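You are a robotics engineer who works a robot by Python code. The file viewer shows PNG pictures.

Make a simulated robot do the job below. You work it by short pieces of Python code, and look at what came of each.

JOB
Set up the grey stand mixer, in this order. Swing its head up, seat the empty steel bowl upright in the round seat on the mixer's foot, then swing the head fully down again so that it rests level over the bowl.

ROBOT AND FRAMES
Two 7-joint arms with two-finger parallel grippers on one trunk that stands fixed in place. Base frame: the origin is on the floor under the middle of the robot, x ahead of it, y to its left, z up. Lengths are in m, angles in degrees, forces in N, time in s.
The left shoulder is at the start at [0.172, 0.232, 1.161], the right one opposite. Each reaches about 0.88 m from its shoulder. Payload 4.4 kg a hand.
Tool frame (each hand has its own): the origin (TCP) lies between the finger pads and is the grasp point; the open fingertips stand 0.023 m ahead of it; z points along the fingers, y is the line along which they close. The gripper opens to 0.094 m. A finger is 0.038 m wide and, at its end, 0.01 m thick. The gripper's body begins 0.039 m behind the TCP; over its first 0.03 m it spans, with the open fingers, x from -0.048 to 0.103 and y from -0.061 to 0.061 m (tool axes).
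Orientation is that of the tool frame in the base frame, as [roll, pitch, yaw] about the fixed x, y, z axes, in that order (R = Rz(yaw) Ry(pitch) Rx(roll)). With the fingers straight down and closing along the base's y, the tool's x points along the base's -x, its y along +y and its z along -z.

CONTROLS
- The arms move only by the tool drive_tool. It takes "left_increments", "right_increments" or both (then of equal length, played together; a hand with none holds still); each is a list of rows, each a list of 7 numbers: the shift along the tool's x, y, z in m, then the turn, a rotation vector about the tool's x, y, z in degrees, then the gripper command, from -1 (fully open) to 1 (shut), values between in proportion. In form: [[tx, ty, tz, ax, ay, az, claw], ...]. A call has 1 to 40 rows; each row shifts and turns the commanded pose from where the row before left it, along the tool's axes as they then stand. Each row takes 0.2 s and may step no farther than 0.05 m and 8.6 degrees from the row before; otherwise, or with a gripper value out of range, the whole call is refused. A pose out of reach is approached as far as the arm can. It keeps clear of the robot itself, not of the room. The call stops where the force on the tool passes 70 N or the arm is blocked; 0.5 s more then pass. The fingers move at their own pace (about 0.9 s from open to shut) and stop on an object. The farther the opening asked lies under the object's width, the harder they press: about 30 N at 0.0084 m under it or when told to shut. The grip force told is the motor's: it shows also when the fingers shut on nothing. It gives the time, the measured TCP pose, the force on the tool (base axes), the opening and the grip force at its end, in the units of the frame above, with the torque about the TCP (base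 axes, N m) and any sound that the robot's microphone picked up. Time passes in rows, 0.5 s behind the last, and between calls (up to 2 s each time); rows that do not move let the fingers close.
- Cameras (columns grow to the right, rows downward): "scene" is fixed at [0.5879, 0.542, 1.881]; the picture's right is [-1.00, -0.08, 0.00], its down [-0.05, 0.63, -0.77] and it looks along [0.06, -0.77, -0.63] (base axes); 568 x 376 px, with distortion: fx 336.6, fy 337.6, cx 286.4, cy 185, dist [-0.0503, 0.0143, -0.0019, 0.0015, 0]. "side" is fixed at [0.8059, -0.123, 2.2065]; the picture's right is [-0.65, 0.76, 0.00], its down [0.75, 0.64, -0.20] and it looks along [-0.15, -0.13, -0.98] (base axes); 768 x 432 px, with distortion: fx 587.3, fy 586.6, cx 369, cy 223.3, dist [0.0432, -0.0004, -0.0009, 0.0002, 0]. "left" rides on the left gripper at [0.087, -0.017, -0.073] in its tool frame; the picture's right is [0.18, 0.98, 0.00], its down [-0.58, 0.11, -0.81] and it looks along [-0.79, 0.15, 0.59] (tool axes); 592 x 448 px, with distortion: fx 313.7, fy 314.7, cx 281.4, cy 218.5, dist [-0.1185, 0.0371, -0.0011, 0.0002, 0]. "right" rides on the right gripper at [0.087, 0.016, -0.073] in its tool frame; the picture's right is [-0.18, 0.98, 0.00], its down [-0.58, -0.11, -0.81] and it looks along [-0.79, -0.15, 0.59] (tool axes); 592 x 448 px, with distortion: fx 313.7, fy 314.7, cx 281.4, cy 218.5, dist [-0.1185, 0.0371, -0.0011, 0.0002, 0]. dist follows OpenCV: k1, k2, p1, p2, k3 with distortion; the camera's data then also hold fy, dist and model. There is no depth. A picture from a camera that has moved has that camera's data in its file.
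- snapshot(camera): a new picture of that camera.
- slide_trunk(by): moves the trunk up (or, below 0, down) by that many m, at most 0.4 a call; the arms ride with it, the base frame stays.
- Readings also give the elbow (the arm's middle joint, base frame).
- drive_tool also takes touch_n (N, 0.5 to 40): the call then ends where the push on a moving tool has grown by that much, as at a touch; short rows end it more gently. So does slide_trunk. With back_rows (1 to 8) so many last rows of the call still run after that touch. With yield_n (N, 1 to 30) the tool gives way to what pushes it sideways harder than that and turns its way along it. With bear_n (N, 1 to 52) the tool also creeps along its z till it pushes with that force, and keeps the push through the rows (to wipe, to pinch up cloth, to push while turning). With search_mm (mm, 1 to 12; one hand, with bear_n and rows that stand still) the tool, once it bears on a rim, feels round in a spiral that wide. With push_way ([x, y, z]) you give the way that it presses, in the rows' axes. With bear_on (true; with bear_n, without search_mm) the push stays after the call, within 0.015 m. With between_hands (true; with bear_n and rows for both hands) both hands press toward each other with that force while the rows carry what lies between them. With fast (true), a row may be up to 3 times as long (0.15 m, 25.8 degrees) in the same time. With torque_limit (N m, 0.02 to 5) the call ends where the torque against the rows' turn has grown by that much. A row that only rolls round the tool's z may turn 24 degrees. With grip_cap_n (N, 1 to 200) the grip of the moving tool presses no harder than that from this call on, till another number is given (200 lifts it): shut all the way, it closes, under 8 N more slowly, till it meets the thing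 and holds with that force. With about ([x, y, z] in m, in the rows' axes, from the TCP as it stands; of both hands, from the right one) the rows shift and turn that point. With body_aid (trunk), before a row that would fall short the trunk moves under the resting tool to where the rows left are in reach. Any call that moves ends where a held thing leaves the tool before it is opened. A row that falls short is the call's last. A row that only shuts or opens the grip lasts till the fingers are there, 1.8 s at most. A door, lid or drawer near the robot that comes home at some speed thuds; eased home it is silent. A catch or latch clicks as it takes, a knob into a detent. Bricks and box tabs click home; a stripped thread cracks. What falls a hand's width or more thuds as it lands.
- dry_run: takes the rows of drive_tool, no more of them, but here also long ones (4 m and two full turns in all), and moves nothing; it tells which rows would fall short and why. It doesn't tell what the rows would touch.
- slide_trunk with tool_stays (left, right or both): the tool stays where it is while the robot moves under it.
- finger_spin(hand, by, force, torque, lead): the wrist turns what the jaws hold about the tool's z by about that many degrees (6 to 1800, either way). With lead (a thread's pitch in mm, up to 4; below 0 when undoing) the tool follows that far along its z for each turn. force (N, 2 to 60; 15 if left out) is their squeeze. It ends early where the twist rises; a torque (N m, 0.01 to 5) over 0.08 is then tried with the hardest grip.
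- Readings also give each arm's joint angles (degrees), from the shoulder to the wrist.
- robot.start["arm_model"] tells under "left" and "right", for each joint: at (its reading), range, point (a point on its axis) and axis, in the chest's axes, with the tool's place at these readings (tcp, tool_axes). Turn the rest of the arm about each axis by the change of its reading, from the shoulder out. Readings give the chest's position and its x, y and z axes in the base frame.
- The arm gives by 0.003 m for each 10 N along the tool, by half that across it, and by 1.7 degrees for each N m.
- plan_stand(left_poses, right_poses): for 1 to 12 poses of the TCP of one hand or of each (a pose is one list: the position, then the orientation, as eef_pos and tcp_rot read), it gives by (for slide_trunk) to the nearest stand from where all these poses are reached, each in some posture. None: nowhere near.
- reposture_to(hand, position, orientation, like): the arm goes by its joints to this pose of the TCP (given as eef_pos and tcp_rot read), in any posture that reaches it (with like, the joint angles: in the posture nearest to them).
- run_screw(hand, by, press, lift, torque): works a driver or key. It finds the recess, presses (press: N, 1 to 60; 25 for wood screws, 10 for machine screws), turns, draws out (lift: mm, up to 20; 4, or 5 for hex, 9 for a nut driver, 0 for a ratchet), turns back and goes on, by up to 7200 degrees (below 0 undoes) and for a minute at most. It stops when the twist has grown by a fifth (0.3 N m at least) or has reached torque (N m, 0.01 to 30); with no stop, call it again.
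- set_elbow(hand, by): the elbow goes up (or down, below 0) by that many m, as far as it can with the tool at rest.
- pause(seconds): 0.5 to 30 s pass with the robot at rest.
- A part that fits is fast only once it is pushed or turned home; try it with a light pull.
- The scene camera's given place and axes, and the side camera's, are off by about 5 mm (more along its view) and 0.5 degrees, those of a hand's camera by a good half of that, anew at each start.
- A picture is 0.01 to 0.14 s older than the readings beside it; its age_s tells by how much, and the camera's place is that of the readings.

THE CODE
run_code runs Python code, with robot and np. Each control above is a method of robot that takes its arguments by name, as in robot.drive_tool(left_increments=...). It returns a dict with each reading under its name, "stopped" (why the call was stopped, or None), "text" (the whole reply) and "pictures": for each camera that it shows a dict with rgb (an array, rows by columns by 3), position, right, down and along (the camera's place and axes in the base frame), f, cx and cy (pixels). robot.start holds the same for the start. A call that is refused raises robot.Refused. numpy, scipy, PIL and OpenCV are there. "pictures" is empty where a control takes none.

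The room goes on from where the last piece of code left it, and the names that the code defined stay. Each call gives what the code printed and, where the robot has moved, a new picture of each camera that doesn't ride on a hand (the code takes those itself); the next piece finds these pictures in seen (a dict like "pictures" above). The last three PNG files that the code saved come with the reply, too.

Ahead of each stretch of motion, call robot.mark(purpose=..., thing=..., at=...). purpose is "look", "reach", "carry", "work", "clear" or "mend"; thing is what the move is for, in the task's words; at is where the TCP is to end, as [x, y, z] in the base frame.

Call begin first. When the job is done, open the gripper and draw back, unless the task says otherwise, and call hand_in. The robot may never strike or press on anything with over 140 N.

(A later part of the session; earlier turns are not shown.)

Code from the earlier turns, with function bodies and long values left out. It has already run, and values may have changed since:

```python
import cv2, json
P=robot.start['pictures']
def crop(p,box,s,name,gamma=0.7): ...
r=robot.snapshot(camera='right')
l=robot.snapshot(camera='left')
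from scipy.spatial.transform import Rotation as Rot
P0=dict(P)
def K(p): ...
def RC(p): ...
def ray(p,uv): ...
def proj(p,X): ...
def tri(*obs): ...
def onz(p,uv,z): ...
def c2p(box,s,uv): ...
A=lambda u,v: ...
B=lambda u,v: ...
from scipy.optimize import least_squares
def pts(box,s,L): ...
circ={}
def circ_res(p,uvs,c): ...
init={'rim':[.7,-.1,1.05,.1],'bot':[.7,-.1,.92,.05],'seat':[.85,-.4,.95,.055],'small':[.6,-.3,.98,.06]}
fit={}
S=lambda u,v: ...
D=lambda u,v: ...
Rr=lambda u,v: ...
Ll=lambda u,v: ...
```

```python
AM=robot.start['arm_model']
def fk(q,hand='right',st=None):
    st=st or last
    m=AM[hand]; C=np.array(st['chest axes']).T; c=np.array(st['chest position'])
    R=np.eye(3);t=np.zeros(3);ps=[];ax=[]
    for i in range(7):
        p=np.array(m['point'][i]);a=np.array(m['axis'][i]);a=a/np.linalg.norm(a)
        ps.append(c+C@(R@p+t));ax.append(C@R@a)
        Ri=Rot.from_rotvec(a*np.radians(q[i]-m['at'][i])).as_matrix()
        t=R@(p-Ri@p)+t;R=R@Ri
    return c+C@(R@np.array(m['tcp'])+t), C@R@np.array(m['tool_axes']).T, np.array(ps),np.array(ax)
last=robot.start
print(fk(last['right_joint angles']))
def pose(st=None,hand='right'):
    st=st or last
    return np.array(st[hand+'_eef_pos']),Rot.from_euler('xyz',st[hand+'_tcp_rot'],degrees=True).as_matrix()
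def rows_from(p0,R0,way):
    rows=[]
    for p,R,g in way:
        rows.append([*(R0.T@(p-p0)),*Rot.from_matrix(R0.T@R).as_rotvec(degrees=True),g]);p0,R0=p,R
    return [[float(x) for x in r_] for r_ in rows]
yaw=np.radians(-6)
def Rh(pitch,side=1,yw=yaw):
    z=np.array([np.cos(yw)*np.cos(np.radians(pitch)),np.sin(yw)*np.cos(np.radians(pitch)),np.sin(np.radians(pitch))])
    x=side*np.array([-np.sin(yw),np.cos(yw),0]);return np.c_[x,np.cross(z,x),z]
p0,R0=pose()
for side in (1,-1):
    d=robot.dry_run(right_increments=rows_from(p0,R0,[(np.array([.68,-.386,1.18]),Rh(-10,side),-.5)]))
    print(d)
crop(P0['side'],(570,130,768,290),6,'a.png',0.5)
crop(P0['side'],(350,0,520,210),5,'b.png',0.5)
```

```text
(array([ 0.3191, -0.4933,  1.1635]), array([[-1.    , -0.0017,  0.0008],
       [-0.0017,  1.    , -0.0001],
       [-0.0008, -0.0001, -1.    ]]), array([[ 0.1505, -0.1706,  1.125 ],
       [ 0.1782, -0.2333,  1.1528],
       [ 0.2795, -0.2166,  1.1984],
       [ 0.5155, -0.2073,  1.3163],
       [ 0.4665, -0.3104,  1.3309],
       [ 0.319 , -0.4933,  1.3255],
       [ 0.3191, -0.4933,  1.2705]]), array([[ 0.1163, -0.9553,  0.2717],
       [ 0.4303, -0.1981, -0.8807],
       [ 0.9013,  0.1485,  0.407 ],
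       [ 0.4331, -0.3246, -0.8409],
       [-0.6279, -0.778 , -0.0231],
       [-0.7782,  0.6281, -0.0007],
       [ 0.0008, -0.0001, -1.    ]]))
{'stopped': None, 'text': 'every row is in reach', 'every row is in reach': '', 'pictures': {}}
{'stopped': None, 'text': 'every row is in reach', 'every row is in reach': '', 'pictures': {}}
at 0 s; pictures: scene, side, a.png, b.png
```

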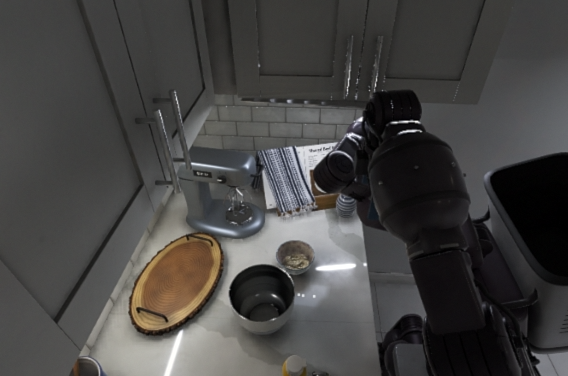

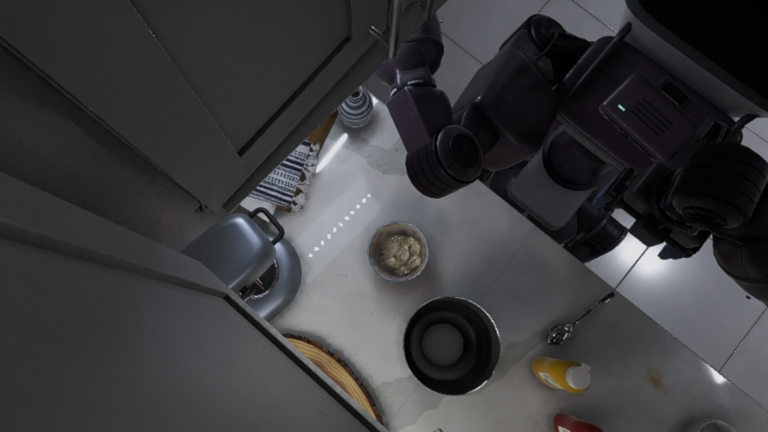

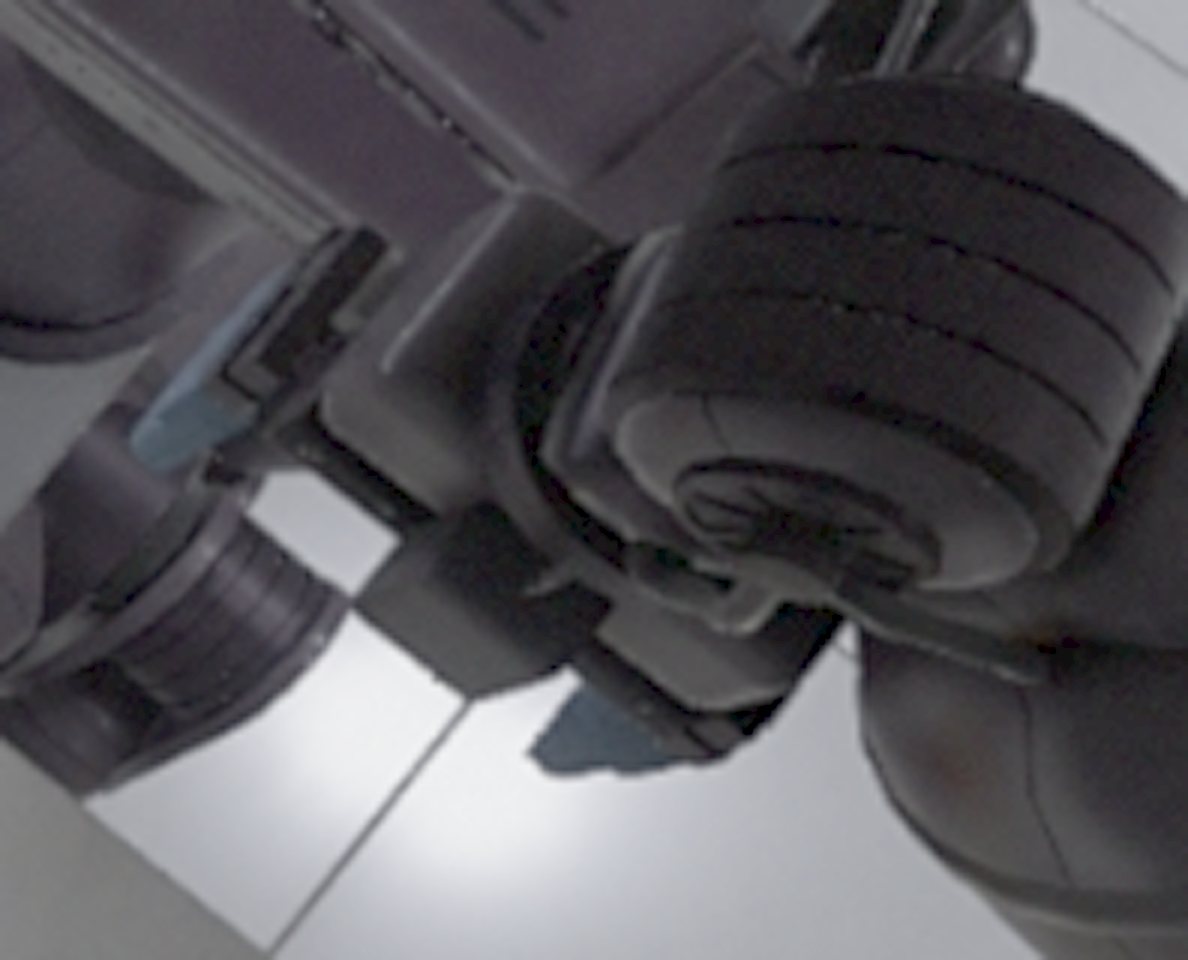

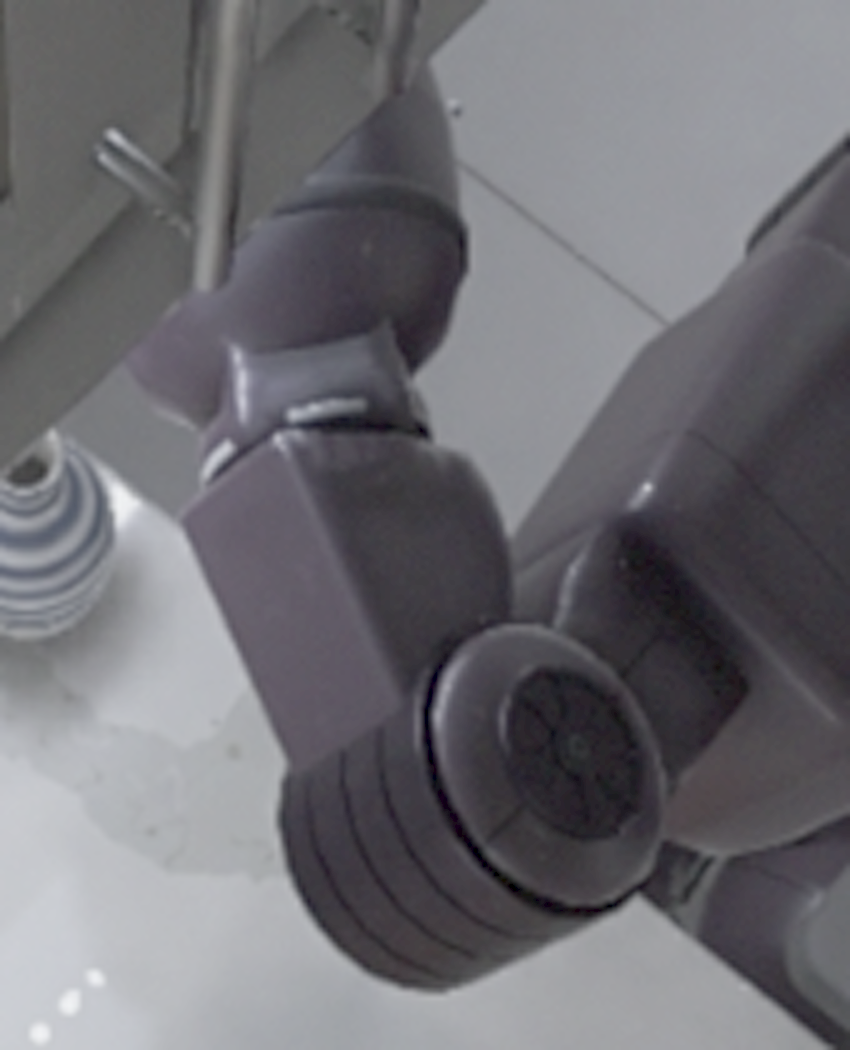

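```python
LIM=np.array(AM['right']['range'])
def ik(p,R,q0,hand='right',w=1e-3,st=None):
    q=np.array(q0,float)
    for it in range(100):
        x,Rx,ps,ax=fk(q,hand,st)
        e=np.r_[p-x,0.3*Rot.from_matrix(R@Rx.T).as_rotvec()]
        if np.linalg.norm(e)<1e-5:break
        J=np.vstack([np.cross(ax,x-ps).T,0.3*ax.T])
        for _ in range(3):
            dq=J.T@np.linalg.solve(J@J.T+w*w*100*np.eye(6),e)
            bad=((q<=LIM[:,0]+1e-6)&(dq<0))|((q>=LIM[:,1]-1e-6)&(dq>0))
            if not bad.any():break
            J[:,bad]=0
        dq=np.degrees(dq); dq*=min(1,15/np.abs(dq).max())
        q=np.clip(q+dq,LIM[:,0],LIM[:,1])
    return q,np.linalg.norm(e)
BOX={'rcab':([0.1,-0.8,1.435],[1.2,-0.383,2.4]),'bcab':([0.868,-0.8,1.435],[1.2,1,2.4]),'rh':([0.40,-0.39,1.465],[0.505,-0.338,1.7]),
'counter':([0.365,-0.8,0],[1.2,1,0.91]),'vase':([0.385,-0.525,0.9],[0.475,-0.435,1.05]),'book':([0.43,-0.66,0.9],[0.78,-0.50,1.16]),'book2':([0.47,-0.55,0.9],[0.755,-0.44,1.0]),
'small':([0.555,-0.26,0.9],[0.69,-0.128,0.975]),'wall':([-1,-1,0],[1.3,-0.79,2.4]),'mustard':([0.5,0.17,0.9],[0.8,0.3,1.1])}
def bd(P_,b):
    return np.linalg.norm(np.maximum(0,np.maximum(np.array(b[0])-P_,P_-np.array(b[1]))),axis=-1)
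def spheres(q,st=None):
    x,R,ps,ax=fk(q,'right',st); S_=[]
    for t in np.linspace(0,1,6): S_.append([*(ps[1]*(1-t)+ps[3]*t),.065]);S_.append([*(ps[3]*(1-t)+ps[5]*t),.06])
    S_.append([*ps[3],.08])
    for o,r_ in [((0,0,-.1),.055),((0,.04,-.06),.035),((0,-.04,-.06),.035),((.08,.01,-.075),.035),((0,0,0),.025)]: S_.append([*(x+R@np.array(o)),r_])
    return np.array(S_)
def clear(q,st=None):
    s=spheres(q,st); d={k:(bd(s[:,:3],b)-s[:,3]).min() for k,b in BOX.items()}
    k=min(d,key=d.get);return k,round(float(d[k]),3)
def family(p,R,n=150):
    rng=np.random.default_rng(0);out=[]
    for i in range(n):
        q,e=ik(p,R,rng.uniform(LIM[:,0],LIM[:,1]))
        if e<1e-4 and all(np.abs(q-o).max()>18 for o in out): out.append(q)
    out.sort(key=lambda q:(q[5]>0,q[2]))
    for q in out: print(np.round(q),fk(q)[2][3],clear(q))
    return out
for side in (1,-1):
    print('side',side);family(np.array([.752,-.393,1.174]),Rh(-10,side))
print('top');family(np.array([.88,-.406,1.37]),Rh(0,1))
```

```text
side 1
code6:15: RuntimeWarning: divide by zero encountered in scalar divide
  dq=np.degrees(dq); dq*=min(1,15/np.abs(dq).max())
[ 161.   91. -147.  114.   10.  -42. -157.] [ 0.3124 -0.5398  1.324 ] ('rcab', 0.031)
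[ 135.   97. -113.  115.   16.  -44. -172.] [ 0.3101 -0.565   1.2702] ('book', 0.024)
[ 82.  96. -52. 115.  24. -48. 171.] [ 0.3144 -0.5829  1.1977] ('book', -0.02)
[ 63.  88. -25. 114.  26. -53. 158.] [ 0.3241 -0.5849  1.1351] ('book', -0.058)
[  -3.  146.    7.  109.    3.  -36. -125.] [ 0.3137 -0.4493  1.3944] ('rcab', -0.039)
[ 56.  46.  12. 113.  21. -72. 112.] [ 0.3981 -0.4674  0.93  ] ('vase', -0.08)
[ -11.  133.   24.  109.   13.  -38. -149.] [ 0.3046 -0.5105  1.3403] ('rcab', 0.015)
[ 64.  25.  27. 114.  13. -79.  88.] [ 0.445  -0.3438  0.89  ] ('counter', -0.08)
[ 87.  -2.  57. 115.  -3. -83.  49.] [ 0.4987 -0.1437  0.9626] ('counter', -0.027)
[ -41.  123.   63.  107.   19.  -42. -171.] [ 0.3026 -0.5529  1.2712] ('book', 0.026)
[113. -10.  88. 115. -14. -78.  20.] [ 0.5075 -0.0561  1.0994] ('book', 0.066)
[150.   3. 132. 114. -23. -65. -21.] [ 0.4713 -0.0773  1.3291] ('book', 0.066)
[161.  18. 147. 114. -23. -57. -43.] [ 0.4378 -0.1487  1.4128] ('book', 0.066)
[ 128.   98. -105.  115. -163.   44.    6.] [ 0.3102 -0.5682  1.2611] ('book', 0.018)
[ 101.   98.  -74.  115. -159.   46.   -2.] [ 0.3117 -0.5777  1.2271] ('book', -0.003)
[  73.   93.  -41.  114. -155.   50.  -13.] [ 0.317  -0.585   1.1768] ('book', -0.033)
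[  56.   77.  -10.  113. -153.   58.  -34.] [ 0.3392 -0.5729  1.0708] ('book', -0.054)
[  59.   37.   18.  113. -162.   76.  -78.] [ 0.4184 -0.4179  0.9052] ('counter', -0.08)
[ -19.  128.   35.  108. -164.   39.   21.] [ 0.3029 -0.5311  1.3126] ('rcab', 0.042)
[ 123.  -10.  100.  115.  164.   76. -170.] [ 0.5039 -0.0443  1.1553] ('book', 0.066)
[152.   5. 134. 114. 157.  64. 155.] [ 0.4667 -0.0859  1.3438] ('book', 0.066)
side -1
[ 161.   91. -146.  114.   10.  -42.   23.] [ 0.3124 -0.5401  1.3233] ('book', 0.004)
[101.  98. -74. 115.  21. -47.  -2.] [ 0.3118 -0.5777  1.2268] ('book', -0.003)
[ 83.  96. -53. 115.  24. -48.  -8.] [ 0.3143 -0.5827  1.199 ] ('book', -0.02)
[ 58.  82. -16. 113.  27. -56. -29.] [ 0.3317 -0.5803  1.1005] ('book', -0.059)
[ 54.  65.   0. 113.  25. -64. -48.] [ 0.3605 -0.5427  1.0058] ('vase', -0.06)
[ -3. 147.   6. 109.   2. -35.  56.] [ 0.3143 -0.4462  1.3963] ('rcab', -0.041)
[ 59.  36.  19. 113.  18. -76. -78.] [ 0.4198 -0.4143  0.904 ] ('counter', -0.08)
[-19. 128.  36. 108.  17. -39.  21.] [ 0.3029 -0.5321  1.311 ] ('book', 0.004)
[  72.   11.   39.  114.    6.  -82. -109.] [ 0.4737 -0.2496  0.902 ] ('counter', -0.08)
[-36. 124.  57. 108.  19. -41.  11.] [ 0.3026 -0.5495  1.2789] ('book', 0.004)
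[-66. 122.  90. 107.  20. -43.   1.] [ 0.3036 -0.5633  1.2411] ('book', 0.004)
[ 119.  -10.   95.  115.  -15.  -77. -166.] [ 0.5056 -0.0474  1.1341] ('book', 0.004)
[142.  -3. 122. 115. -21. -69. 169.] [ 0.4855 -0.0544  1.2742] ('book', 0.004)
[161.  17. 147. 114. -23. -57. 138.] [ 0.4382 -0.1475  1.412 ] ('book', 0.004)
[ 137.   97. -116.  115. -164.   44. -171.] [ 0.3101 -0.5635  1.2741] ('book', 0.004)
[  78.   95.  -47.  114. -156.   49.  169.] [ 0.3155 -0.5839  1.1888] ('book', -0.026)
[  59.   84.  -19.  113. -153.   55.  154.] [ 0.3288 -0.5825  1.1129] ('book', -0.06)
[  55.   56.    6.  113. -156.   68.  122.] [ 0.3786 -0.5093  0.9641] ('vase', -0.074)
[  60.   33.   21.  113. -164.   77.   98.] [ 0.4267 -0.3961  0.8983] ('counter', -0.08)
[ -18.  129.   34.  108. -164.   39. -158.] [ 0.3031 -0.5291  1.3155] ('book', 0.004)
[ -41.  123.   63.  107. -161.   42. -171.] [ 0.3026 -0.5529  1.2713] ('book', 0.004)
[122. -10.  98. 115. 164.  76.  12.] [ 0.5046 -0.0452  1.1474] ('book', 0.004)
[140.  -4. 120. 115. 159.  70.  -9.] [ 0.4878 -0.0513  1.2633] ('book', 0.004)
[160.  16. 145. 114. 157.  58. -40.] [ 0.442  -0.1385  1.4047] ('book', 0.004)
top
[ 157.   75. -134.   76.   30.  -23. -172.] [ 0.3802 -0.4649  1.3695] ('rcab', -0.015)
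[ 137.   80. -100.   77.   37.  -30.  164.] [ 0.395  -0.4977  1.3086] ('rcab', -0.01)
[117.  79. -69.  77.  38. -37. 148.] [ 0.4147 -0.5084  1.2529] ('rcab', -0.01)
[ 98.  70. -34.  76.  35. -47. 129.] [ 0.4495 -0.4956  1.1788] ('book', -0.061)
[ 91.  56.  -8.  76.  27. -55. 111.] [ 0.4891 -0.4493  1.1169] ('book', -0.029)
[ 92.  39.  15.  76.  15. -61.  91.] [ 0.5284 -0.3648  1.0809] ('rcab', -0.01)
[100.  23.  37.  76.   1. -64.  70.] [ 0.5512 -0.2684  1.0911] ('rcab', -0.01)
[-33. 144.  61.  65.  44. -22. 168.] [ 0.3815 -0.4577  1.3263] ('rcab', -0.01)
[112.  12.  61.  77. -11. -62.  49.] [ 0.5524 -0.1828  1.146 ] ('rcab', -0.01)
[127.   7.  85.  77. -22. -58.  30.] [ 0.5342 -0.1344  1.2235] ('rcab', -0.01)
[-53. 141.  96.  65.  43. -30. 149.] [ 0.3981 -0.4783  1.2719] ('rcab', -0.01)
[145.  10. 113.  77. -31. -48.   7.] [ 0.4951 -0.1277  1.3251] ('rcab', -0.01)
[-66. 143. 118.  65.  39. -35. 139.] [ 0.4116 -0.48    1.2366] ('rcab', -0.01)
[163.  26. 146.  76. -37. -33. -27.] [ 0.4336 -0.2002  1.4283] ('rcab', -0.01)
[ 163.   70. -147.   76. -157.   20.   24.] [ 0.3767 -0.4417  1.3955] ('rcab', -0.041)
[ 152.   77. -124.   77. -147.   25.   -1.] [ 0.3838 -0.4777  1.351 ] ('rcab', -0.01)
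[ 133.   81.  -94.   77. -142.   32.  -20.] [ 0.3983 -0.5011  1.2979] ('rcab', -0.01)
[ 109.   77.  -55.   77. -142.   41.  -39.] [ 0.4261 -0.5076  1.2262] ('book', -0.014)
[  95.   67.  -26.   76. -147.   49.  -55.] [ 0.4601 -0.4863  1.16  ] ('book', -0.066)
[  91.   56.   -8.   76. -154.   55.  -69.] [ 0.4897 -0.4483  1.1161] ('book', -0.028)
[  92.   41.   12.   76. -164.   61.  -86.] [ 0.5237 -0.3778  1.0832] ('rcab', -0.01)
[ -25.  147.   45.   65. -139.   18.    2.] [ 0.3758 -0.4388  1.3516] ('rcab', -0.01)
[ -34.  143.   63.   65. -136.   23.  -13.] [ 0.3824 -0.4599  1.3225] ('rcab', -0.01)
[ 121.    8.   75.   77.  162.   60. -143.] [ 0.5433 -0.1491  1.1909] ('rcab', -0.01)
[ -46.  141.   83.   65. -136.   28.  -25.] [ 0.3914 -0.4735  1.2919] ('rcab', -0.01)
[ 134.    7.   95.   77.  155.   55. -158.] [ 0.5221 -0.1255  1.2593] ('rcab', -0.01)
[ -56.  142.  102.   65. -138.   32.  -33.] [ 0.4011 -0.4795  1.2637] ('rcab', -0.01)
[163.  26. 146.  76. 143.  33. 153.] [ 0.4339 -0.1997  1.428 ] ('rcab', -0.01)
at 0 s; pictures: none, as the robot has not moved
```

```python
import warnings; warnings.filterwarnings('ignore')
print(tri(S(603,251),D(454,426)),tri(S(603,244),D(444,412)))
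for z in (1.05,1.1,1.15,1.2): print(z,onz(*S(645,378),z),onz(*S(838,357),z))
from scipy.spatial.transform import Slerp
def bez(ps,t):
    ps=[np.array(p,float) for p in ps]
    while len(ps)>1: ps=[a*(1-t)+b*t for a,b in zip(ps[:-1],ps[1:])]
    return ps[0]
def ease(n,a=0.25):
    t=(np.arange(n)+.5)/n; v=np.minimum(1,np.minimum(t,1-t)/a+.15); return np.cumsum(v)/v.sum()
def path(ps,Ra,Rb,ga,gb,n):
    sl=Slerp([0,1],Rot.from_matrix([Ra,Rb]))
    return [(bez(ps,t),sl(min(t,1)).as_matrix(),float(np.clip(ga+(gb-ga)*t,-1,1))) for t in ease(n)]
def sim(way,q=None,every=1):
    q=np.array(last['right_joint angles'] if q is None else q,float)
    for i,(p,R,g) in enumerate(way):
        q,e=ik(p,R,q)
        if i%every==0 or i==len(way)-1: print(i,p,np.round(q),round(e,4),fk(q)[2][3],clear(q))
    return q
G=lambda w:1-2*w/0.094
way=path([p0,(.40,-.40,1.19),(.55,-.37,1.18),(.675,-.385,1.174)],R0,Rh(0),-1,G(.05),20)
sim(way)
rows=rows_from(p0,R0,way);print(np.linalg.norm(np.array(rows)[:,3:6],axis=1).max())
print(robot.dry_run(right_increments=rows)['text'])
crop(P0['scene'],(170,70,380,160),6,'a.png',0.5)
crop(P0['side'],(150,120,330,300),6,'b.png',0.5)
```

```text
(array([ 0.7986, -0.3758,  1.4434]), [array([-1.1,  0.2]), array([ 1.1, -2.3])]) (array([ 0.7979, -0.3851,  1.4484]), [array([-0.4,  0.1]), array([ 0.5, -0.9])])
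1.05 [ 0.8127 -0.6987  1.05  ] [ 0.4678 -0.7953  1.05  ]
1.1 [ 0.7992 -0.6241  1.1   ] [ 0.475  -0.7148  1.1   ]
1.15 [ 0.7856 -0.5494  1.15  ] [ 0.4822 -0.6344  1.15  ]
1.2 [ 0.7721 -0.4748  1.2   ] [ 0.4895 -0.5539  1.2   ]
0 [ 0.3227 -0.4893  1.1652] [ 138.   21.   82.  134. -123.  -90. -128.] 0.0 [ 0.5144 -0.2048  1.3181] ('rcab', 0.048)
1 [ 0.3297 -0.4819  1.1671] [ 139.   21.   82.  134. -123.  -92. -125.] 0.0 [ 0.5126 -0.2004  1.321 ] ('rcab', 0.046)
2 [ 0.3403 -0.4717  1.1697] [ 140.   20.   83.  134. -122.  -96. -121.] 0.0 [ 0.5101 -0.194   1.3245] ('rcab', 0.045)
3 [ 0.355  -0.4593  1.1726] [ 141.   19.   83.  134. -120. -100. -116.] 0.0 [ 0.5073 -0.1859  1.3278] ('rcab', 0.045)
4 [ 0.3735 -0.4459  1.1754] [ 141.   17.   84.  135. -118. -105. -109.] 0.0 [ 0.5048 -0.1766  1.3299] ('rcab', 0.046)
5 [ 0.3932 -0.4338  1.1776] [ 142.   16.   85.  136. -113. -109. -103.] 0.0 [ 0.5031 -0.1673  1.3298] ('rcab', 0.05)
6 [ 0.4138 -0.4231  1.1791] [ 142.   14.   87.  136. -108. -113.  -96.] 0.0 [ 0.5021 -0.1577  1.3277] ('book', 0.047)
7 [ 0.4353 -0.4137  1.1802] [ 143.   13.   89.  137. -101. -115.  -88.] 0.0 [ 0.4988 -0.1464  1.3287] ('book', 0.038)
8 [ 0.4576 -0.4055  1.1808] [ 145.   11.   93.  138.  -94. -115.  -79.] 0.0 [ 0.4917 -0.1339  1.3349] ('book', 0.033)
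9 [ 0.4805 -0.3986  1.181 ] [ 146.    9.   96.  139.  -86. -115.  -71.] 0.0 [ 0.4877 -0.1224  1.3351] ('book', 0.032)
10 [ 0.5039 -0.3928  1.1808] [ 146.    7.  100.  139.  -76. -114.  -63.] 0.0 [ 0.4851 -0.1111  1.3323] ('book', 0.038)
11 [ 0.5276 -0.3883  1.1804] [ 147.    6.  104.  139.  -67. -112.  -55.] 0.0 [ 0.4813 -0.0999  1.3307] ('book', 0.044)
12 [ 0.5516 -0.3849  1.1796] [ 148.    4.  108.  139.  -57. -109.  -48.] 0.0 [ 0.477  -0.0894  1.33  ] ('book', 0.051)
13 [ 0.5756 -0.3826  1.1787] [ 148.    3.  113.  139.  -48. -105.  -42.] 0.0 [ 0.4727 -0.0801  1.3294] ('book', 0.056)
14 [ 0.5997 -0.3815  1.1777] [ 149.    2.  118.  137.  -38. -100.  -37.] 0.0 [ 0.469  -0.0722  1.3285] ('book', 0.055)
15 [ 0.6236 -0.3814  1.1765] [150.   1. 123. 136. -29. -94. -33.] 0.0 [ 0.4663 -0.0658  1.327 ] ('book', 0.058)
16 [ 0.6437 -0.3822  1.1755] [150.   0. 127. 134. -22. -90. -30.] 0.0 [ 0.465  -0.0617  1.3251] ('book', 0.063)
17 [ 0.6589 -0.3833  1.1748] [150.   0. 129. 132. -16. -86. -28.] 0.0 [ 0.4646 -0.0594  1.3234] ('book', 0.067)
18 [ 0.6693 -0.3843  1.1743] [150.  -0. 131. 130. -12. -83. -27.] 0.0 [ 0.4647 -0.0582  1.3219] ('book', 0.07)
19 [ 0.675 -0.385  1.174] [150.  -0. 132. 130. -10. -82. -27.] 0.0 [ 0.4649 -0.0576  1.3211] ('book', 0.071)
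7.538768684652536
right hand would fall short: row 9, 10, 11, 12 (row 9: the arm would meet the robot's body; short by 0.021 m and 7.0 degrees; another posture of the arm reaches the last pose; with body_aid the robot looks for a place from which the rows are in reach)
at 0 s; pictures: scene, side, a.png, b.png
```

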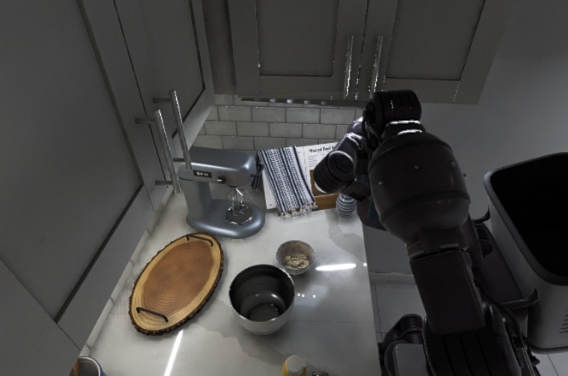

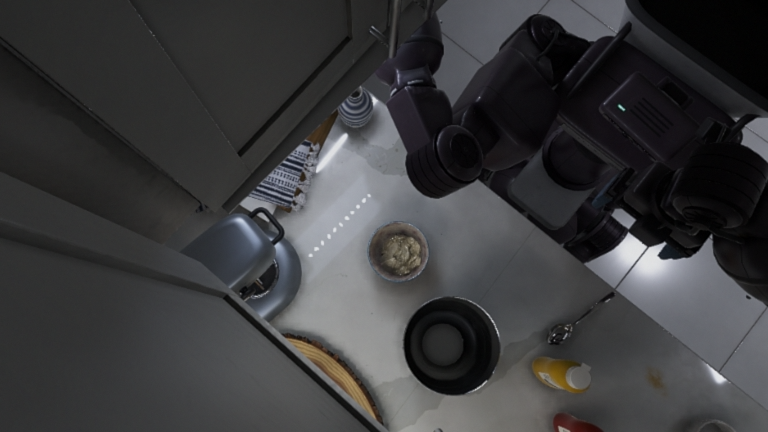

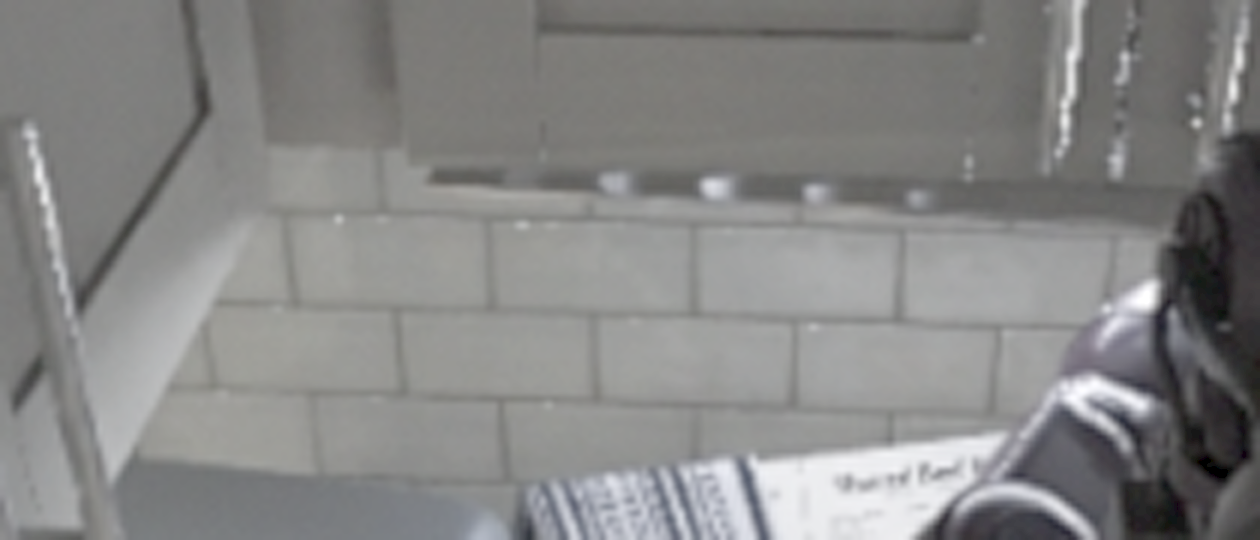

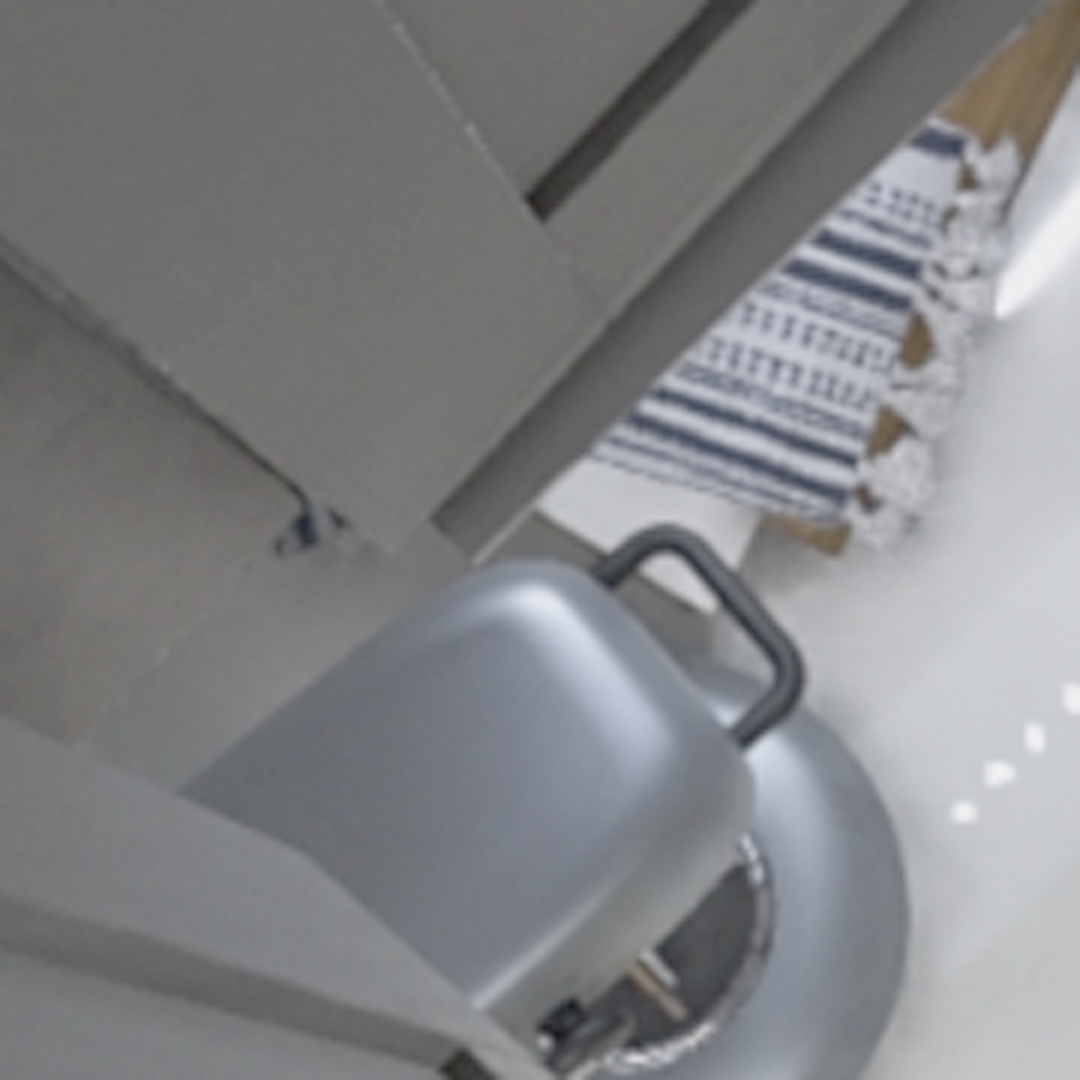

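```python
def path(ps,Ra,Rb,ga,gb,n,fr=lambda t:t,fg=lambda t:t):
    sl=Slerp([0,1],Rot.from_matrix([Ra,Rb]))
    return [(bez(ps,t),sl(np.clip(fr(t),0,1)).as_matrix(),float(np.clip(ga+(gb-ga)*np.clip(fg(t),0,1),-1,1))) for t in ease(n)]
def chk(rows):
    a=np.array(rows);print(len(rows),'max step',np.linalg.norm(a[:,:3],axis=1).max().round(3),np.linalg.norm(a[:,3:6],axis=1).max().round(1),robot.dry_run(right_increments=rows)['text'])
way=path([p0,(.50,-.43,1.21),(.60,-.38,1.18),(.685,-.386,1.174)],R0,Rh(0),-1,G(.05),24,fr=lambda t:t**1.4)
sim(way,every=2)
rows=rows_from(p0,R0,way);chk(rows)
```

```text
0 [ 0.3253 -0.4912  1.1656] [ 138.   21.   82.  133. -123.  -89. -128.] 0.0 [ 0.516  -0.2019  1.3144] ('rcab', 0.047)
2 [ 0.3512 -0.482   1.1716] [ 138.   18.   83.  132. -122.  -93. -122.] 0.0 [ 0.5166 -0.1837  1.3084] ('rcab', 0.041)
4 [ 0.3923 -0.467   1.1794] [ 138.   14.   84.  129. -119.  -99. -113.] 0.0 [ 0.5153 -0.1621  1.3027] ('book', 0.029)
6 [ 0.4387 -0.4498  1.1856] [ 138.   11.   86.  126. -113. -106. -101.] 0.0 [ 0.5128 -0.145   1.2992] ('book', 0.031)
8 [ 0.4811 -0.434   1.1886] [ 138.   10.   89.  125. -104. -112.  -88.] 0.0 [ 0.5103 -0.133   1.2973] ('rcab', 0.037)
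10 [ 0.5198 -0.42    1.189 ] [ 139.    8.   92.  124.  -93. -114.  -75.] 0.0 [ 0.5071 -0.1223  1.2967] ('book', 0.035)
12 [ 0.5554 -0.408   1.1875] [ 140.    6.   97.  125.  -80. -114.  -61.] 0.0 [ 0.5022 -0.1106  1.2983] ('book', 0.032)
14 [ 0.5882 -0.3982  1.1848] [ 142.    4.  103.  127.  -66. -110.  -49.] 0.0 [ 0.4954 -0.0976  1.3018] ('book', 0.034)
16 [ 0.6186 -0.3911  1.1813] [ 144.    3.  110.  129.  -51. -103.  -39.] 0.0 [ 0.4875 -0.084   1.3054] ('book', 0.045)
18 [ 0.6471 -0.3868  1.1778] [146.   1. 118. 130. -35. -95. -32.] 0.0 [ 0.4796 -0.0704  1.3074] ('book', 0.051)
20 [ 0.6693 -0.3855  1.1753] [147.  -1. 125. 129. -20. -87. -27.] 0.0 [ 0.4738 -0.0597  1.307 ] ('book', 0.059)
22 [ 0.682  -0.3858  1.1742] [147.  -1. 129. 128. -12. -82. -24.] 0.0 [ 0.4708 -0.0538  1.3058] ('book', 0.069)
23 [ 0.685 -0.386  1.174] [148.  -2. 130. 128.  -9. -81. -24.] 0.0 [ 0.4702 -0.0524  1.3054] ('book', 0.07)
24 max step 0.026 8.2 right hand would fall short: row 7, 9, 10, 11 (row 7: the arm would meet the robot's body; short by 0.024 m and 5.0 degrees; another posture of the arm reaches the last pose; with body_aid the robot looks for a place from which the rows are in reach)
at 0 s; pictures: scene, side
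```

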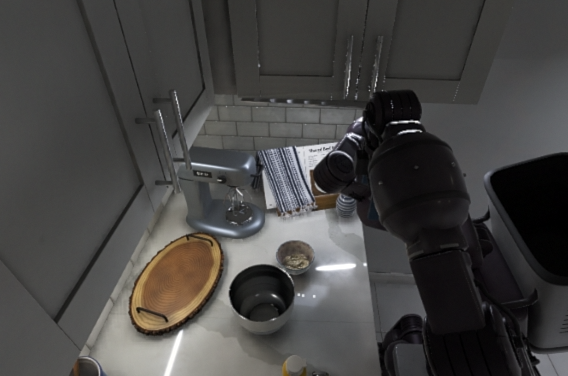

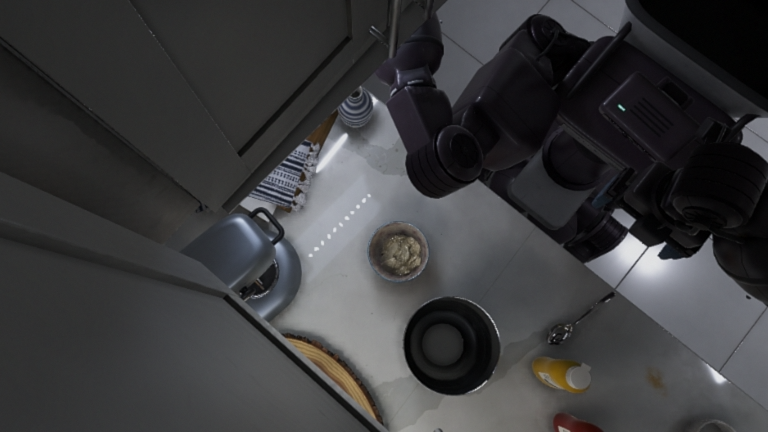

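```python
q0=np.array(last['right_joint angles'])
pg=np.array([.685,-.386,1.174])
qg,e=ik(pg,Rh(0),[140,-5,118,128,-10,-83,-10]);print(qg,e,fk(qg)[2][3])
def jpath(q0,q1,p0,R0,p1,R1,ga,gb,n,bump=(0,0,0),fg=lambda t:t):
    x0,Rx0=fk(q0)[:2];x1,Rx1=fk(q1)[:2]
    r0=Rot.from_matrix(R0@Rx0.T).as_rotvec();r1=Rot.from_matrix(R1@Rx1.T).as_rotvec();out=[]
    for t in ease(n):
        x,R=fk(q0+(q1-q0)*t)[:2]
        out.append((x+(p0-x0)*(1-t)+(p1-x1)*t+np.array(bump)*4*t*(1-t),Rot.from_rotvec(r0*(1-t)+r1*t).as_matrix()@R,float(np.clip(ga+(gb-ga)*np.clip(fg(t),0,1),-1,1))))
    return out
way=jpath(q0,qg,p0,R0,pg,Rh(0),-1,G(.05),22,bump=(0.02,0.06,0.0))
sim(way,every=2)
rows=rows_from(p0,R0,way);chk(rows)
```

```text
[138.2856  -7.9075 119.5257 128.271   -6.8695 -82.4514 -12.053 ] 2.449572311378466e-06 [ 0.4824 -0.0311  1.2409]
0 [ 0.326  -0.4922  1.1626] [ 138.   20.   83.  134. -121.  -89. -127.] 0.0 [ 0.5167 -0.2018  1.3129] ('rcab', 0.05)
2 [ 0.3563 -0.4865  1.1575] [ 136.   17.   84.  135. -114.  -91. -120.] 0.0 [ 0.5205 -0.1789  1.2981] ('book', 0.05)
4 [ 0.4081 -0.4759  1.1513] [ 134.   10.   86.  136. -103.  -93. -107.] 0.0 [ 0.522  -0.1424  1.2742] ('book', 0.008)
6 [ 0.4655 -0.4623  1.1479] [133.   4.  88. 136. -89. -93. -91.] 0.0 [ 0.5174 -0.1056  1.2524] ('book', 0.01)
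8 [ 0.5192 -0.4473  1.1477] [133.  -1.  92. 135. -76. -91. -75.] 0.0 [ 0.5083 -0.0751  1.2382] ('book', 0.01)
10 [ 0.5675 -0.4316  1.1503] [134.  -5.  97. 134. -63. -88. -60.] 0.0 [ 0.4978 -0.0518  1.2316] ('book', 0.019)
12 [ 0.6088 -0.4162  1.1548] [135.  -8. 102. 133. -50. -84. -48.] 0.0 [ 0.4881 -0.0358  1.2315] ('book', 0.034)
14 [ 0.642  -0.4026  1.1605] [137.  -9. 108. 131. -38. -81. -38.] 0.0 [ 0.4809 -0.0271  1.2369] ('book', 0.051)
16 [ 0.6662 -0.3922  1.1665] [139.  -9. 114. 130. -25. -79. -29.] 0.0 [ 0.4768 -0.0258  1.2474] ('book', 0.067)
18 [ 0.6797 -0.387   1.1712] [141.  -7. 120. 129. -15. -80. -22.] 0.0 [ 0.4761 -0.0312  1.2607] ('book', 0.072)
20 [ 0.6843 -0.386   1.1735] [143.  -6. 124. 128.  -9. -81. -19.] 0.0 [ 0.4768 -0.0378  1.2702] ('book', 0.071)
21 [ 0.685 -0.386  1.174] [143.  -5. 125. 128.  -8. -82. -18.] 0.0 [ 0.4771 -0.0397  1.2727] ('book', 0.07)
22 max step 0.03 8.7 right hand would fall short: row 9, 10, 11, 12, 13, 14, 15, 16, 17, 18, 19, 20, 21, 22 (row 9: the arm would meet the robot's body; short by 0.025 m and 7.0 degrees; another posture of the arm reaches the last pose; with body_aid the robot looks for a place from which the rows are in reach)
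at 0 s; pictures: scene, side
```

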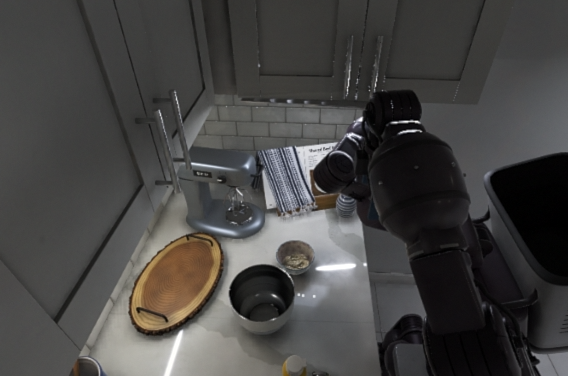

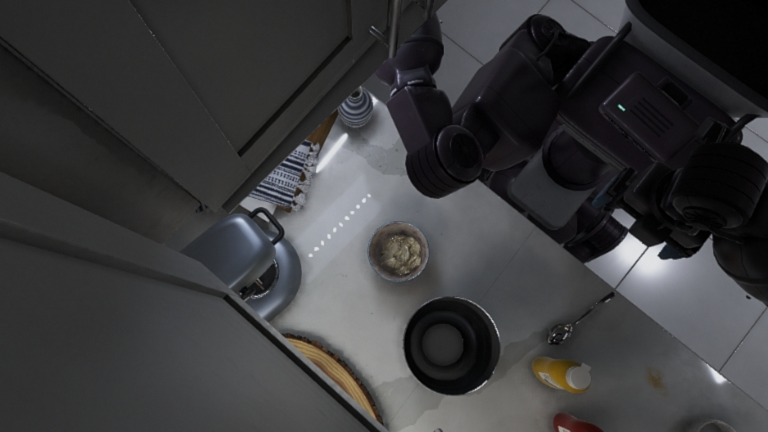

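```python
cands={}
for pitch in (0,-12):
  pg=np.array([.70,-.3875,1.174-0.052*np.sin(np.radians(pitch))])
  qg,e=ik(pg,Rh(pitch),[156,8,140,125,-15,-78,-38])
  for bump in [(0,0.04,0.02),(0.02,0.08,0.02),(0.04,0.10,0.0),(0.05,0.10,-0.04),(0.03,0.05,0.05),(0.0,0.0,0.05)]:
    way=jpath(q0,qg,p0,R0,pg,Rh(pitch),-1,G(.05),24,bump=bump)
    rows=rows_from(p0,R0,way);print(pitch,bump,robot.dry_run(right_increments=rows)['text'][:170]);cands[pitch,bump]=way
```

```text
0 (0, 0.04, 0.02) right hand would fall short: row 12, 13, 14, 15 (row 12: the arm would meet the robot's body; short by 0.022 m and 6.0 degrees; another posture of the arm reaches the las
0 (0.02, 0.08, 0.02) right hand would fall short: row 7, 8, 9, 10, 11, 12, 13, 14, 15, 16, 17, 18, 19, 20, 21, 22, 23 (row 7: the arm would meet the robot's body; short by 0.012 m and 2.0 deg
0 (0.04, 0.1, 0.0) right hand would fall short: row 5, 6, 7, 8, 9, 10, 11, 12 (row 5: the arm would meet the robot's body; short by 0.026 m and 4.0 degrees; another posture of the arm reach
0 (0.05, 0.1, -0.04) right hand would fall short: row 6, 7, 8, 9, 10, 11, 12 (row 6: the arm would meet the robot's body; short by 0.03 m and 5.0 degrees; another posture of the arm reaches t
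0 (0.03, 0.05, 0.05) right hand would fall short: row 7, 8, 9, 10, 11, 12, 13, 24 (row 7: the arm would meet the robot's body; short by 0.025 m and 5.0 degrees; another posture of the arm rea
0 (0.0, 0.0, 0.05) right hand would fall short: row 19, 20, 21 (row 19: the arm would meet the robot's body; short by 0.006 m and 2.0 degrees; another posture of the arm reaches the last po
-12 (0, 0.04, 0.02) right hand would fall short: row 10, 11, 12, 13, 14, 15, 16 (row 10: the arm would meet the robot's body; short by 0.023 m and 6.0 degrees; another posture of the arm rea
-12 (0.02, 0.08, 0.02) right hand would fall short: row 8, 9, 10, 11, 12, 13, 14, 15, 16, 17, 18, 19, 20, 21, 22, 23 (row 8: the arm would meet the robot's body; short by 0.016 m and 4.0 degree
-12 (0.04, 0.1, 0.0) right hand would fall short: row 5, 6, 7, 8, 9, 10, 11, 12, 13 (row 5: the arm would meet the robot's body; short by 0.026 m and 4.0 degrees; another posture of the arm r
-12 (0.05, 0.1, -0.04) right hand would fall short: row 6, 7, 8, 9, 10, 11, 12, 13, 14, 15, 16, 17, 18, 19, 20, 21, 22, 23, 24 (row 6: the arm would meet the robot's body; short by 0.032 m and 
-12 (0.03, 0.05, 0.05) right hand would fall short: row 7, 8, 9, 10, 11, 12, 13, 14, 15 (row 7: the arm would meet the robot's body; short by 0.026 m and 5.0 degrees; another posture of the arm
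-12 (0.0, 0.0, 0.05) right hand would fall short: row 16, 17, 18, 19, 20, 21 (row 16: the arm would meet the robot's body; short by 0.008 m and 3.0 degrees; another posture of the arm reaches
at 0 s; pictures: scene, side
```

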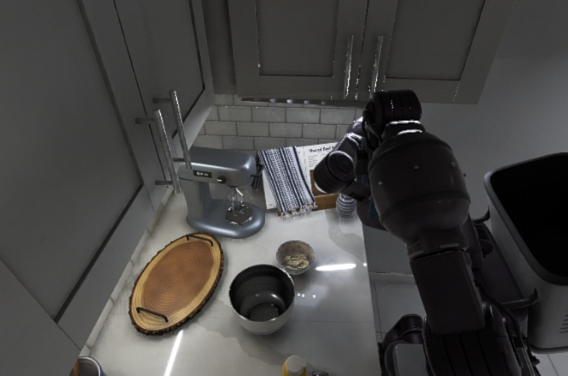

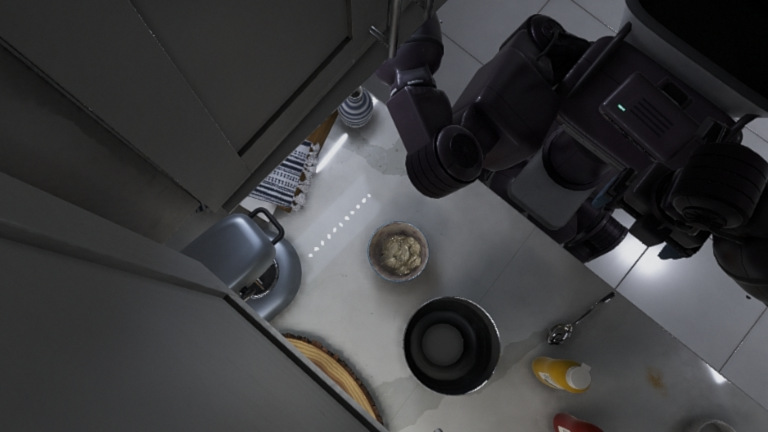

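```python
def Rb(az,tilt,sgn,flare=0):
    # az: direction from bowl centre to grasp point; sgn: tool y = sgn*radial; tilt about tool y
    rad=np.array([np.cos(np.radians(az)),np.sin(np.radians(az)),0]);y=sgn*rad;z=np.array([0,0,-1.])
    R=np.c_[np.cross(y,z),y,z]
    R=Rot.from_rotvec(np.radians(flare)*np.cross([0,0,1],rad)).as_matrix()@R
    return R@Rot.from_euler('y',tilt,degrees=True).as_matrix()
def gp(c,az,z,r=0.091): return np.array([c[0]+r*np.cos(np.radians(az)),c[1]+r*np.sin(np.radians(az)),z])
for az in (180,225,270):
    print('pick',az);family(gp(fit['rim'],az,1.04),Rb(az,0,1),60)
print('seat');family(gp(fit['seat'],130,1.07),Rb(130,0,1),60)
```

```text
pick 180
[ 166.   25. -146.  101.  164.  -43.  -49.] [ 0.4163 -0.1561  1.4356] ('rh', 0.104)
[ 144.   43. -113.  102.  121.  -62.  -18.] [ 0.4943 -0.2844  1.3495] ('rh', 0.047)
[110.  44. -68. 102.  95. -95.  -7.] [ 0.5426 -0.3324  1.1689] ('book', 0.088)
[  94.   34.  -46.  102.   80. -115.   -8.] [ 0.5415 -0.3031  1.0611] ('small', 0.017)
[ 166.   24. -147.  101.  -15.   42.  130.] [ 0.4145 -0.1528  1.4363] ('counter', 0.105)
[118.  46. -78. 102. -80.  87. 172.] [ 0.5369 -0.3326  1.2128] ('book', 0.096)
pick 225
[ 144.   51. -117.  103.  121.  -62.  -70.] [ 0.4842 -0.3316  1.3475] ('rcab', 0.022)
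[129.  54. -96. 103. 109. -76. -64.] [ 0.5058 -0.3689  1.2781] ('small', 0.07)
[  91.   41.  -43.  102.   81. -115.  -61.] [ 0.5281 -0.3547  1.0606] ('vase', 0.017)
[ 162.   34. -147.  102.  -26.   44.   86.] [ 0.435  -0.2204  1.4286] ('rh', 0.043)
[ 152.   46. -129.  103.  -49.   55.  103.] [ 0.4674 -0.2966  1.3847] ('rh', 0.01)
[107.  52. -67. 103. -85.  95. 120.] [ 0.5248 -0.3839  1.1682] ('book', 0.036)
[ 95.  44. -48. 103. -95. 110. 120.] [ 0.5288 -0.3663  1.0871] ('vase', 0.015)
pick 270
[ 139.   50. -117.   91.  122.  -66. -126.] [ 0.4967 -0.333   1.3254] ('rcab', 0.041)
[ 114.   53.  -78.   91.   99.  -89. -117.] [ 0.5221 -0.3796  1.2045] ('book', 0.048)
[  92.   41.  -41.   90.   76. -114. -118.] [ 0.5302 -0.3524  1.0671] ('vase', 0.021)
[ 154.  -20.  143.   90. -110.  -76.  151.] [0.3952 0.0495 1.2728] ('small', 0.054)
[ 150.   43. -135.   90.  -41.   56.   44.] [ 0.4779 -0.2814  1.3746] ('rh', 0.027)
[ 129.   53. -101.   91.  -68.   75.   59.] [ 0.5089 -0.3604  1.2787] ('small', 0.054)
[  92.   41.  -41.   90. -104.  115.   62.] [ 0.5301 -0.3511  1.0647] ('vase', 0.021)
[152. -22. 139.  90.  73.  79. -29.] [0.3948 0.0555 1.2577] ('small', 0.054)
seat
[ 143.   57. -143.   67.  142.  -69.  -28.] [ 0.4723 -0.3824  1.3329] ('rcab', 0.022)
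[ 132.   64. -118.   67.  123.  -78.  -20.] [ 0.471  -0.4257  1.2891] ('rcab', 0.066)
[115.  67. -85.  67. 103. -90. -15.] [ 0.4754 -0.4546  1.2226] ('book', -0.003)
[  91.   55.  -32.   67.   69. -114.  -16.] [ 0.4961 -0.4364  1.101 ] ('vase', -0.025)
[ 135.    8.  124.   67. -111.  -84.  -82.] [ 0.5239 -0.1267  1.2548] ('book', 0.087)
[ 144.   18.  147.   67. -134.  -72.  -73.] [ 0.5088 -0.1685  1.3192] ('book', 0.087)
[ 144.   56. -146.   67.  -36.   68.  150.] [ 0.4728 -0.3758  1.3374] ('rcab', 0.018)
[  94.   58.  -41.   67. -104.  110.  165.] [ 0.4914 -0.4462  1.1214] ('book', -0.026)
[108.   4.  72.  67. 113. 115.  99.] [ 0.5424 -0.1454  1.0983] ('small', 0.044)
[123.   3. 101.  67.  88.  98.  95.] [ 0.5352 -0.1169  1.1816] ('book', 0.087)
[142.  15. 140.  67.  53.  75. 104.] [ 0.5134 -0.1531  1.3023] ('book', 0.087)
at 0 s; pictures: none, as the robot has not moved
```

```python
pl,Rl=pose(hand='left')
for key in [(0,(0,0.04,0.02)),(0,(0.02,0.08,0.02)),(-12,(0.05,0.10,-0.04)),(0,(0.0,0.0,0.05))]:
    rows=rows_from(p0,R0,cands[key])
    lrows=[[0,0.25,0,0,0,0,-1]]+[[0,0,0,0,0,0,-1]]*len(rows)
    print(key,robot.dry_run(right_increments=[[0,0,0,0,0,0,-1]]+rows,left_increments=lrows)['text'][:400])
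```

```text
(0, (0, 0.04, 0.02)) left hand would fall short: row 1, 2, 3, 4, 5, 6, 7, 8, 9, 10, 11, 12, 13, 14, 15, 16, 17, 18, 19, 20, 21, 22, 23, 24, 25 (row 1: joint 1, 6 at its end (1 is at the shoulder); short by 0.199 m and 0.0 degrees; the last pose is in reach with the trunk moved by 0.05 m; with body_aid the robot looks for a place from which the rows are in reach)
right hand would fall short: row 13, 14, 15, 16, 17, 18,
(0, (0.02, 0.08, 0.02)) left hand would fall short: row 1, 2, 3, 4, 5, 6, 7, 8, 9, 10, 11, 12, 13, 14, 15, 16, 17, 18, 19, 20, 21, 22, 23, 24, 25 (row 1: joint 1, 6 at its end (1 is at the shoulder); short by 0.199 m and 0.0 degrees; the last pose is in reach with the trunk moved by 0.05 m; with body_aid the robot looks for a place from which the rows are in reach)
right hand would fall short: row 8, 9, 10, 11, 12, 13, 1
(-12, (0.05, 0.1, -0.04)) left hand would fall short: row 1, 2, 3, 4, 5, 6, 7, 8, 9, 10, 11, 12, 13, 14, 15, 16, 17, 18, 19, 20, 21, 22, 23, 24, 25 (row 1: joint 1, 6 at its end (1 is at the shoulder); short by 0.199 m and 0.0 degrees; the last pose is in reach with the trunk moved by 0.05 m; with body_aid the robot looks for a place from which the rows are in reach)
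right hand would fall short: row 7, 8, 9, 10, 11, 12, 13
(0, (0.0, 0.0, 0.05)) left hand would fall short: row 1, 2, 3, 4, 5, 6, 7, 8, 9, 10, 11, 12, 13, 14, 15, 16, 17, 18, 19, 20, 21, 22, 23, 24, 25 (row 1: joint 1, 6 at its end (1 is at the shoulder); short by 0.199 m and 0.0 degrees; the last pose is in reach with the trunk moved by 0.05 m; with body_aid the robot looks for a place from which the rows are in reach)
right hand would fall short: row 20, 21, 22, 23, 24, 25
at 0 s; pictures: scene, side
```

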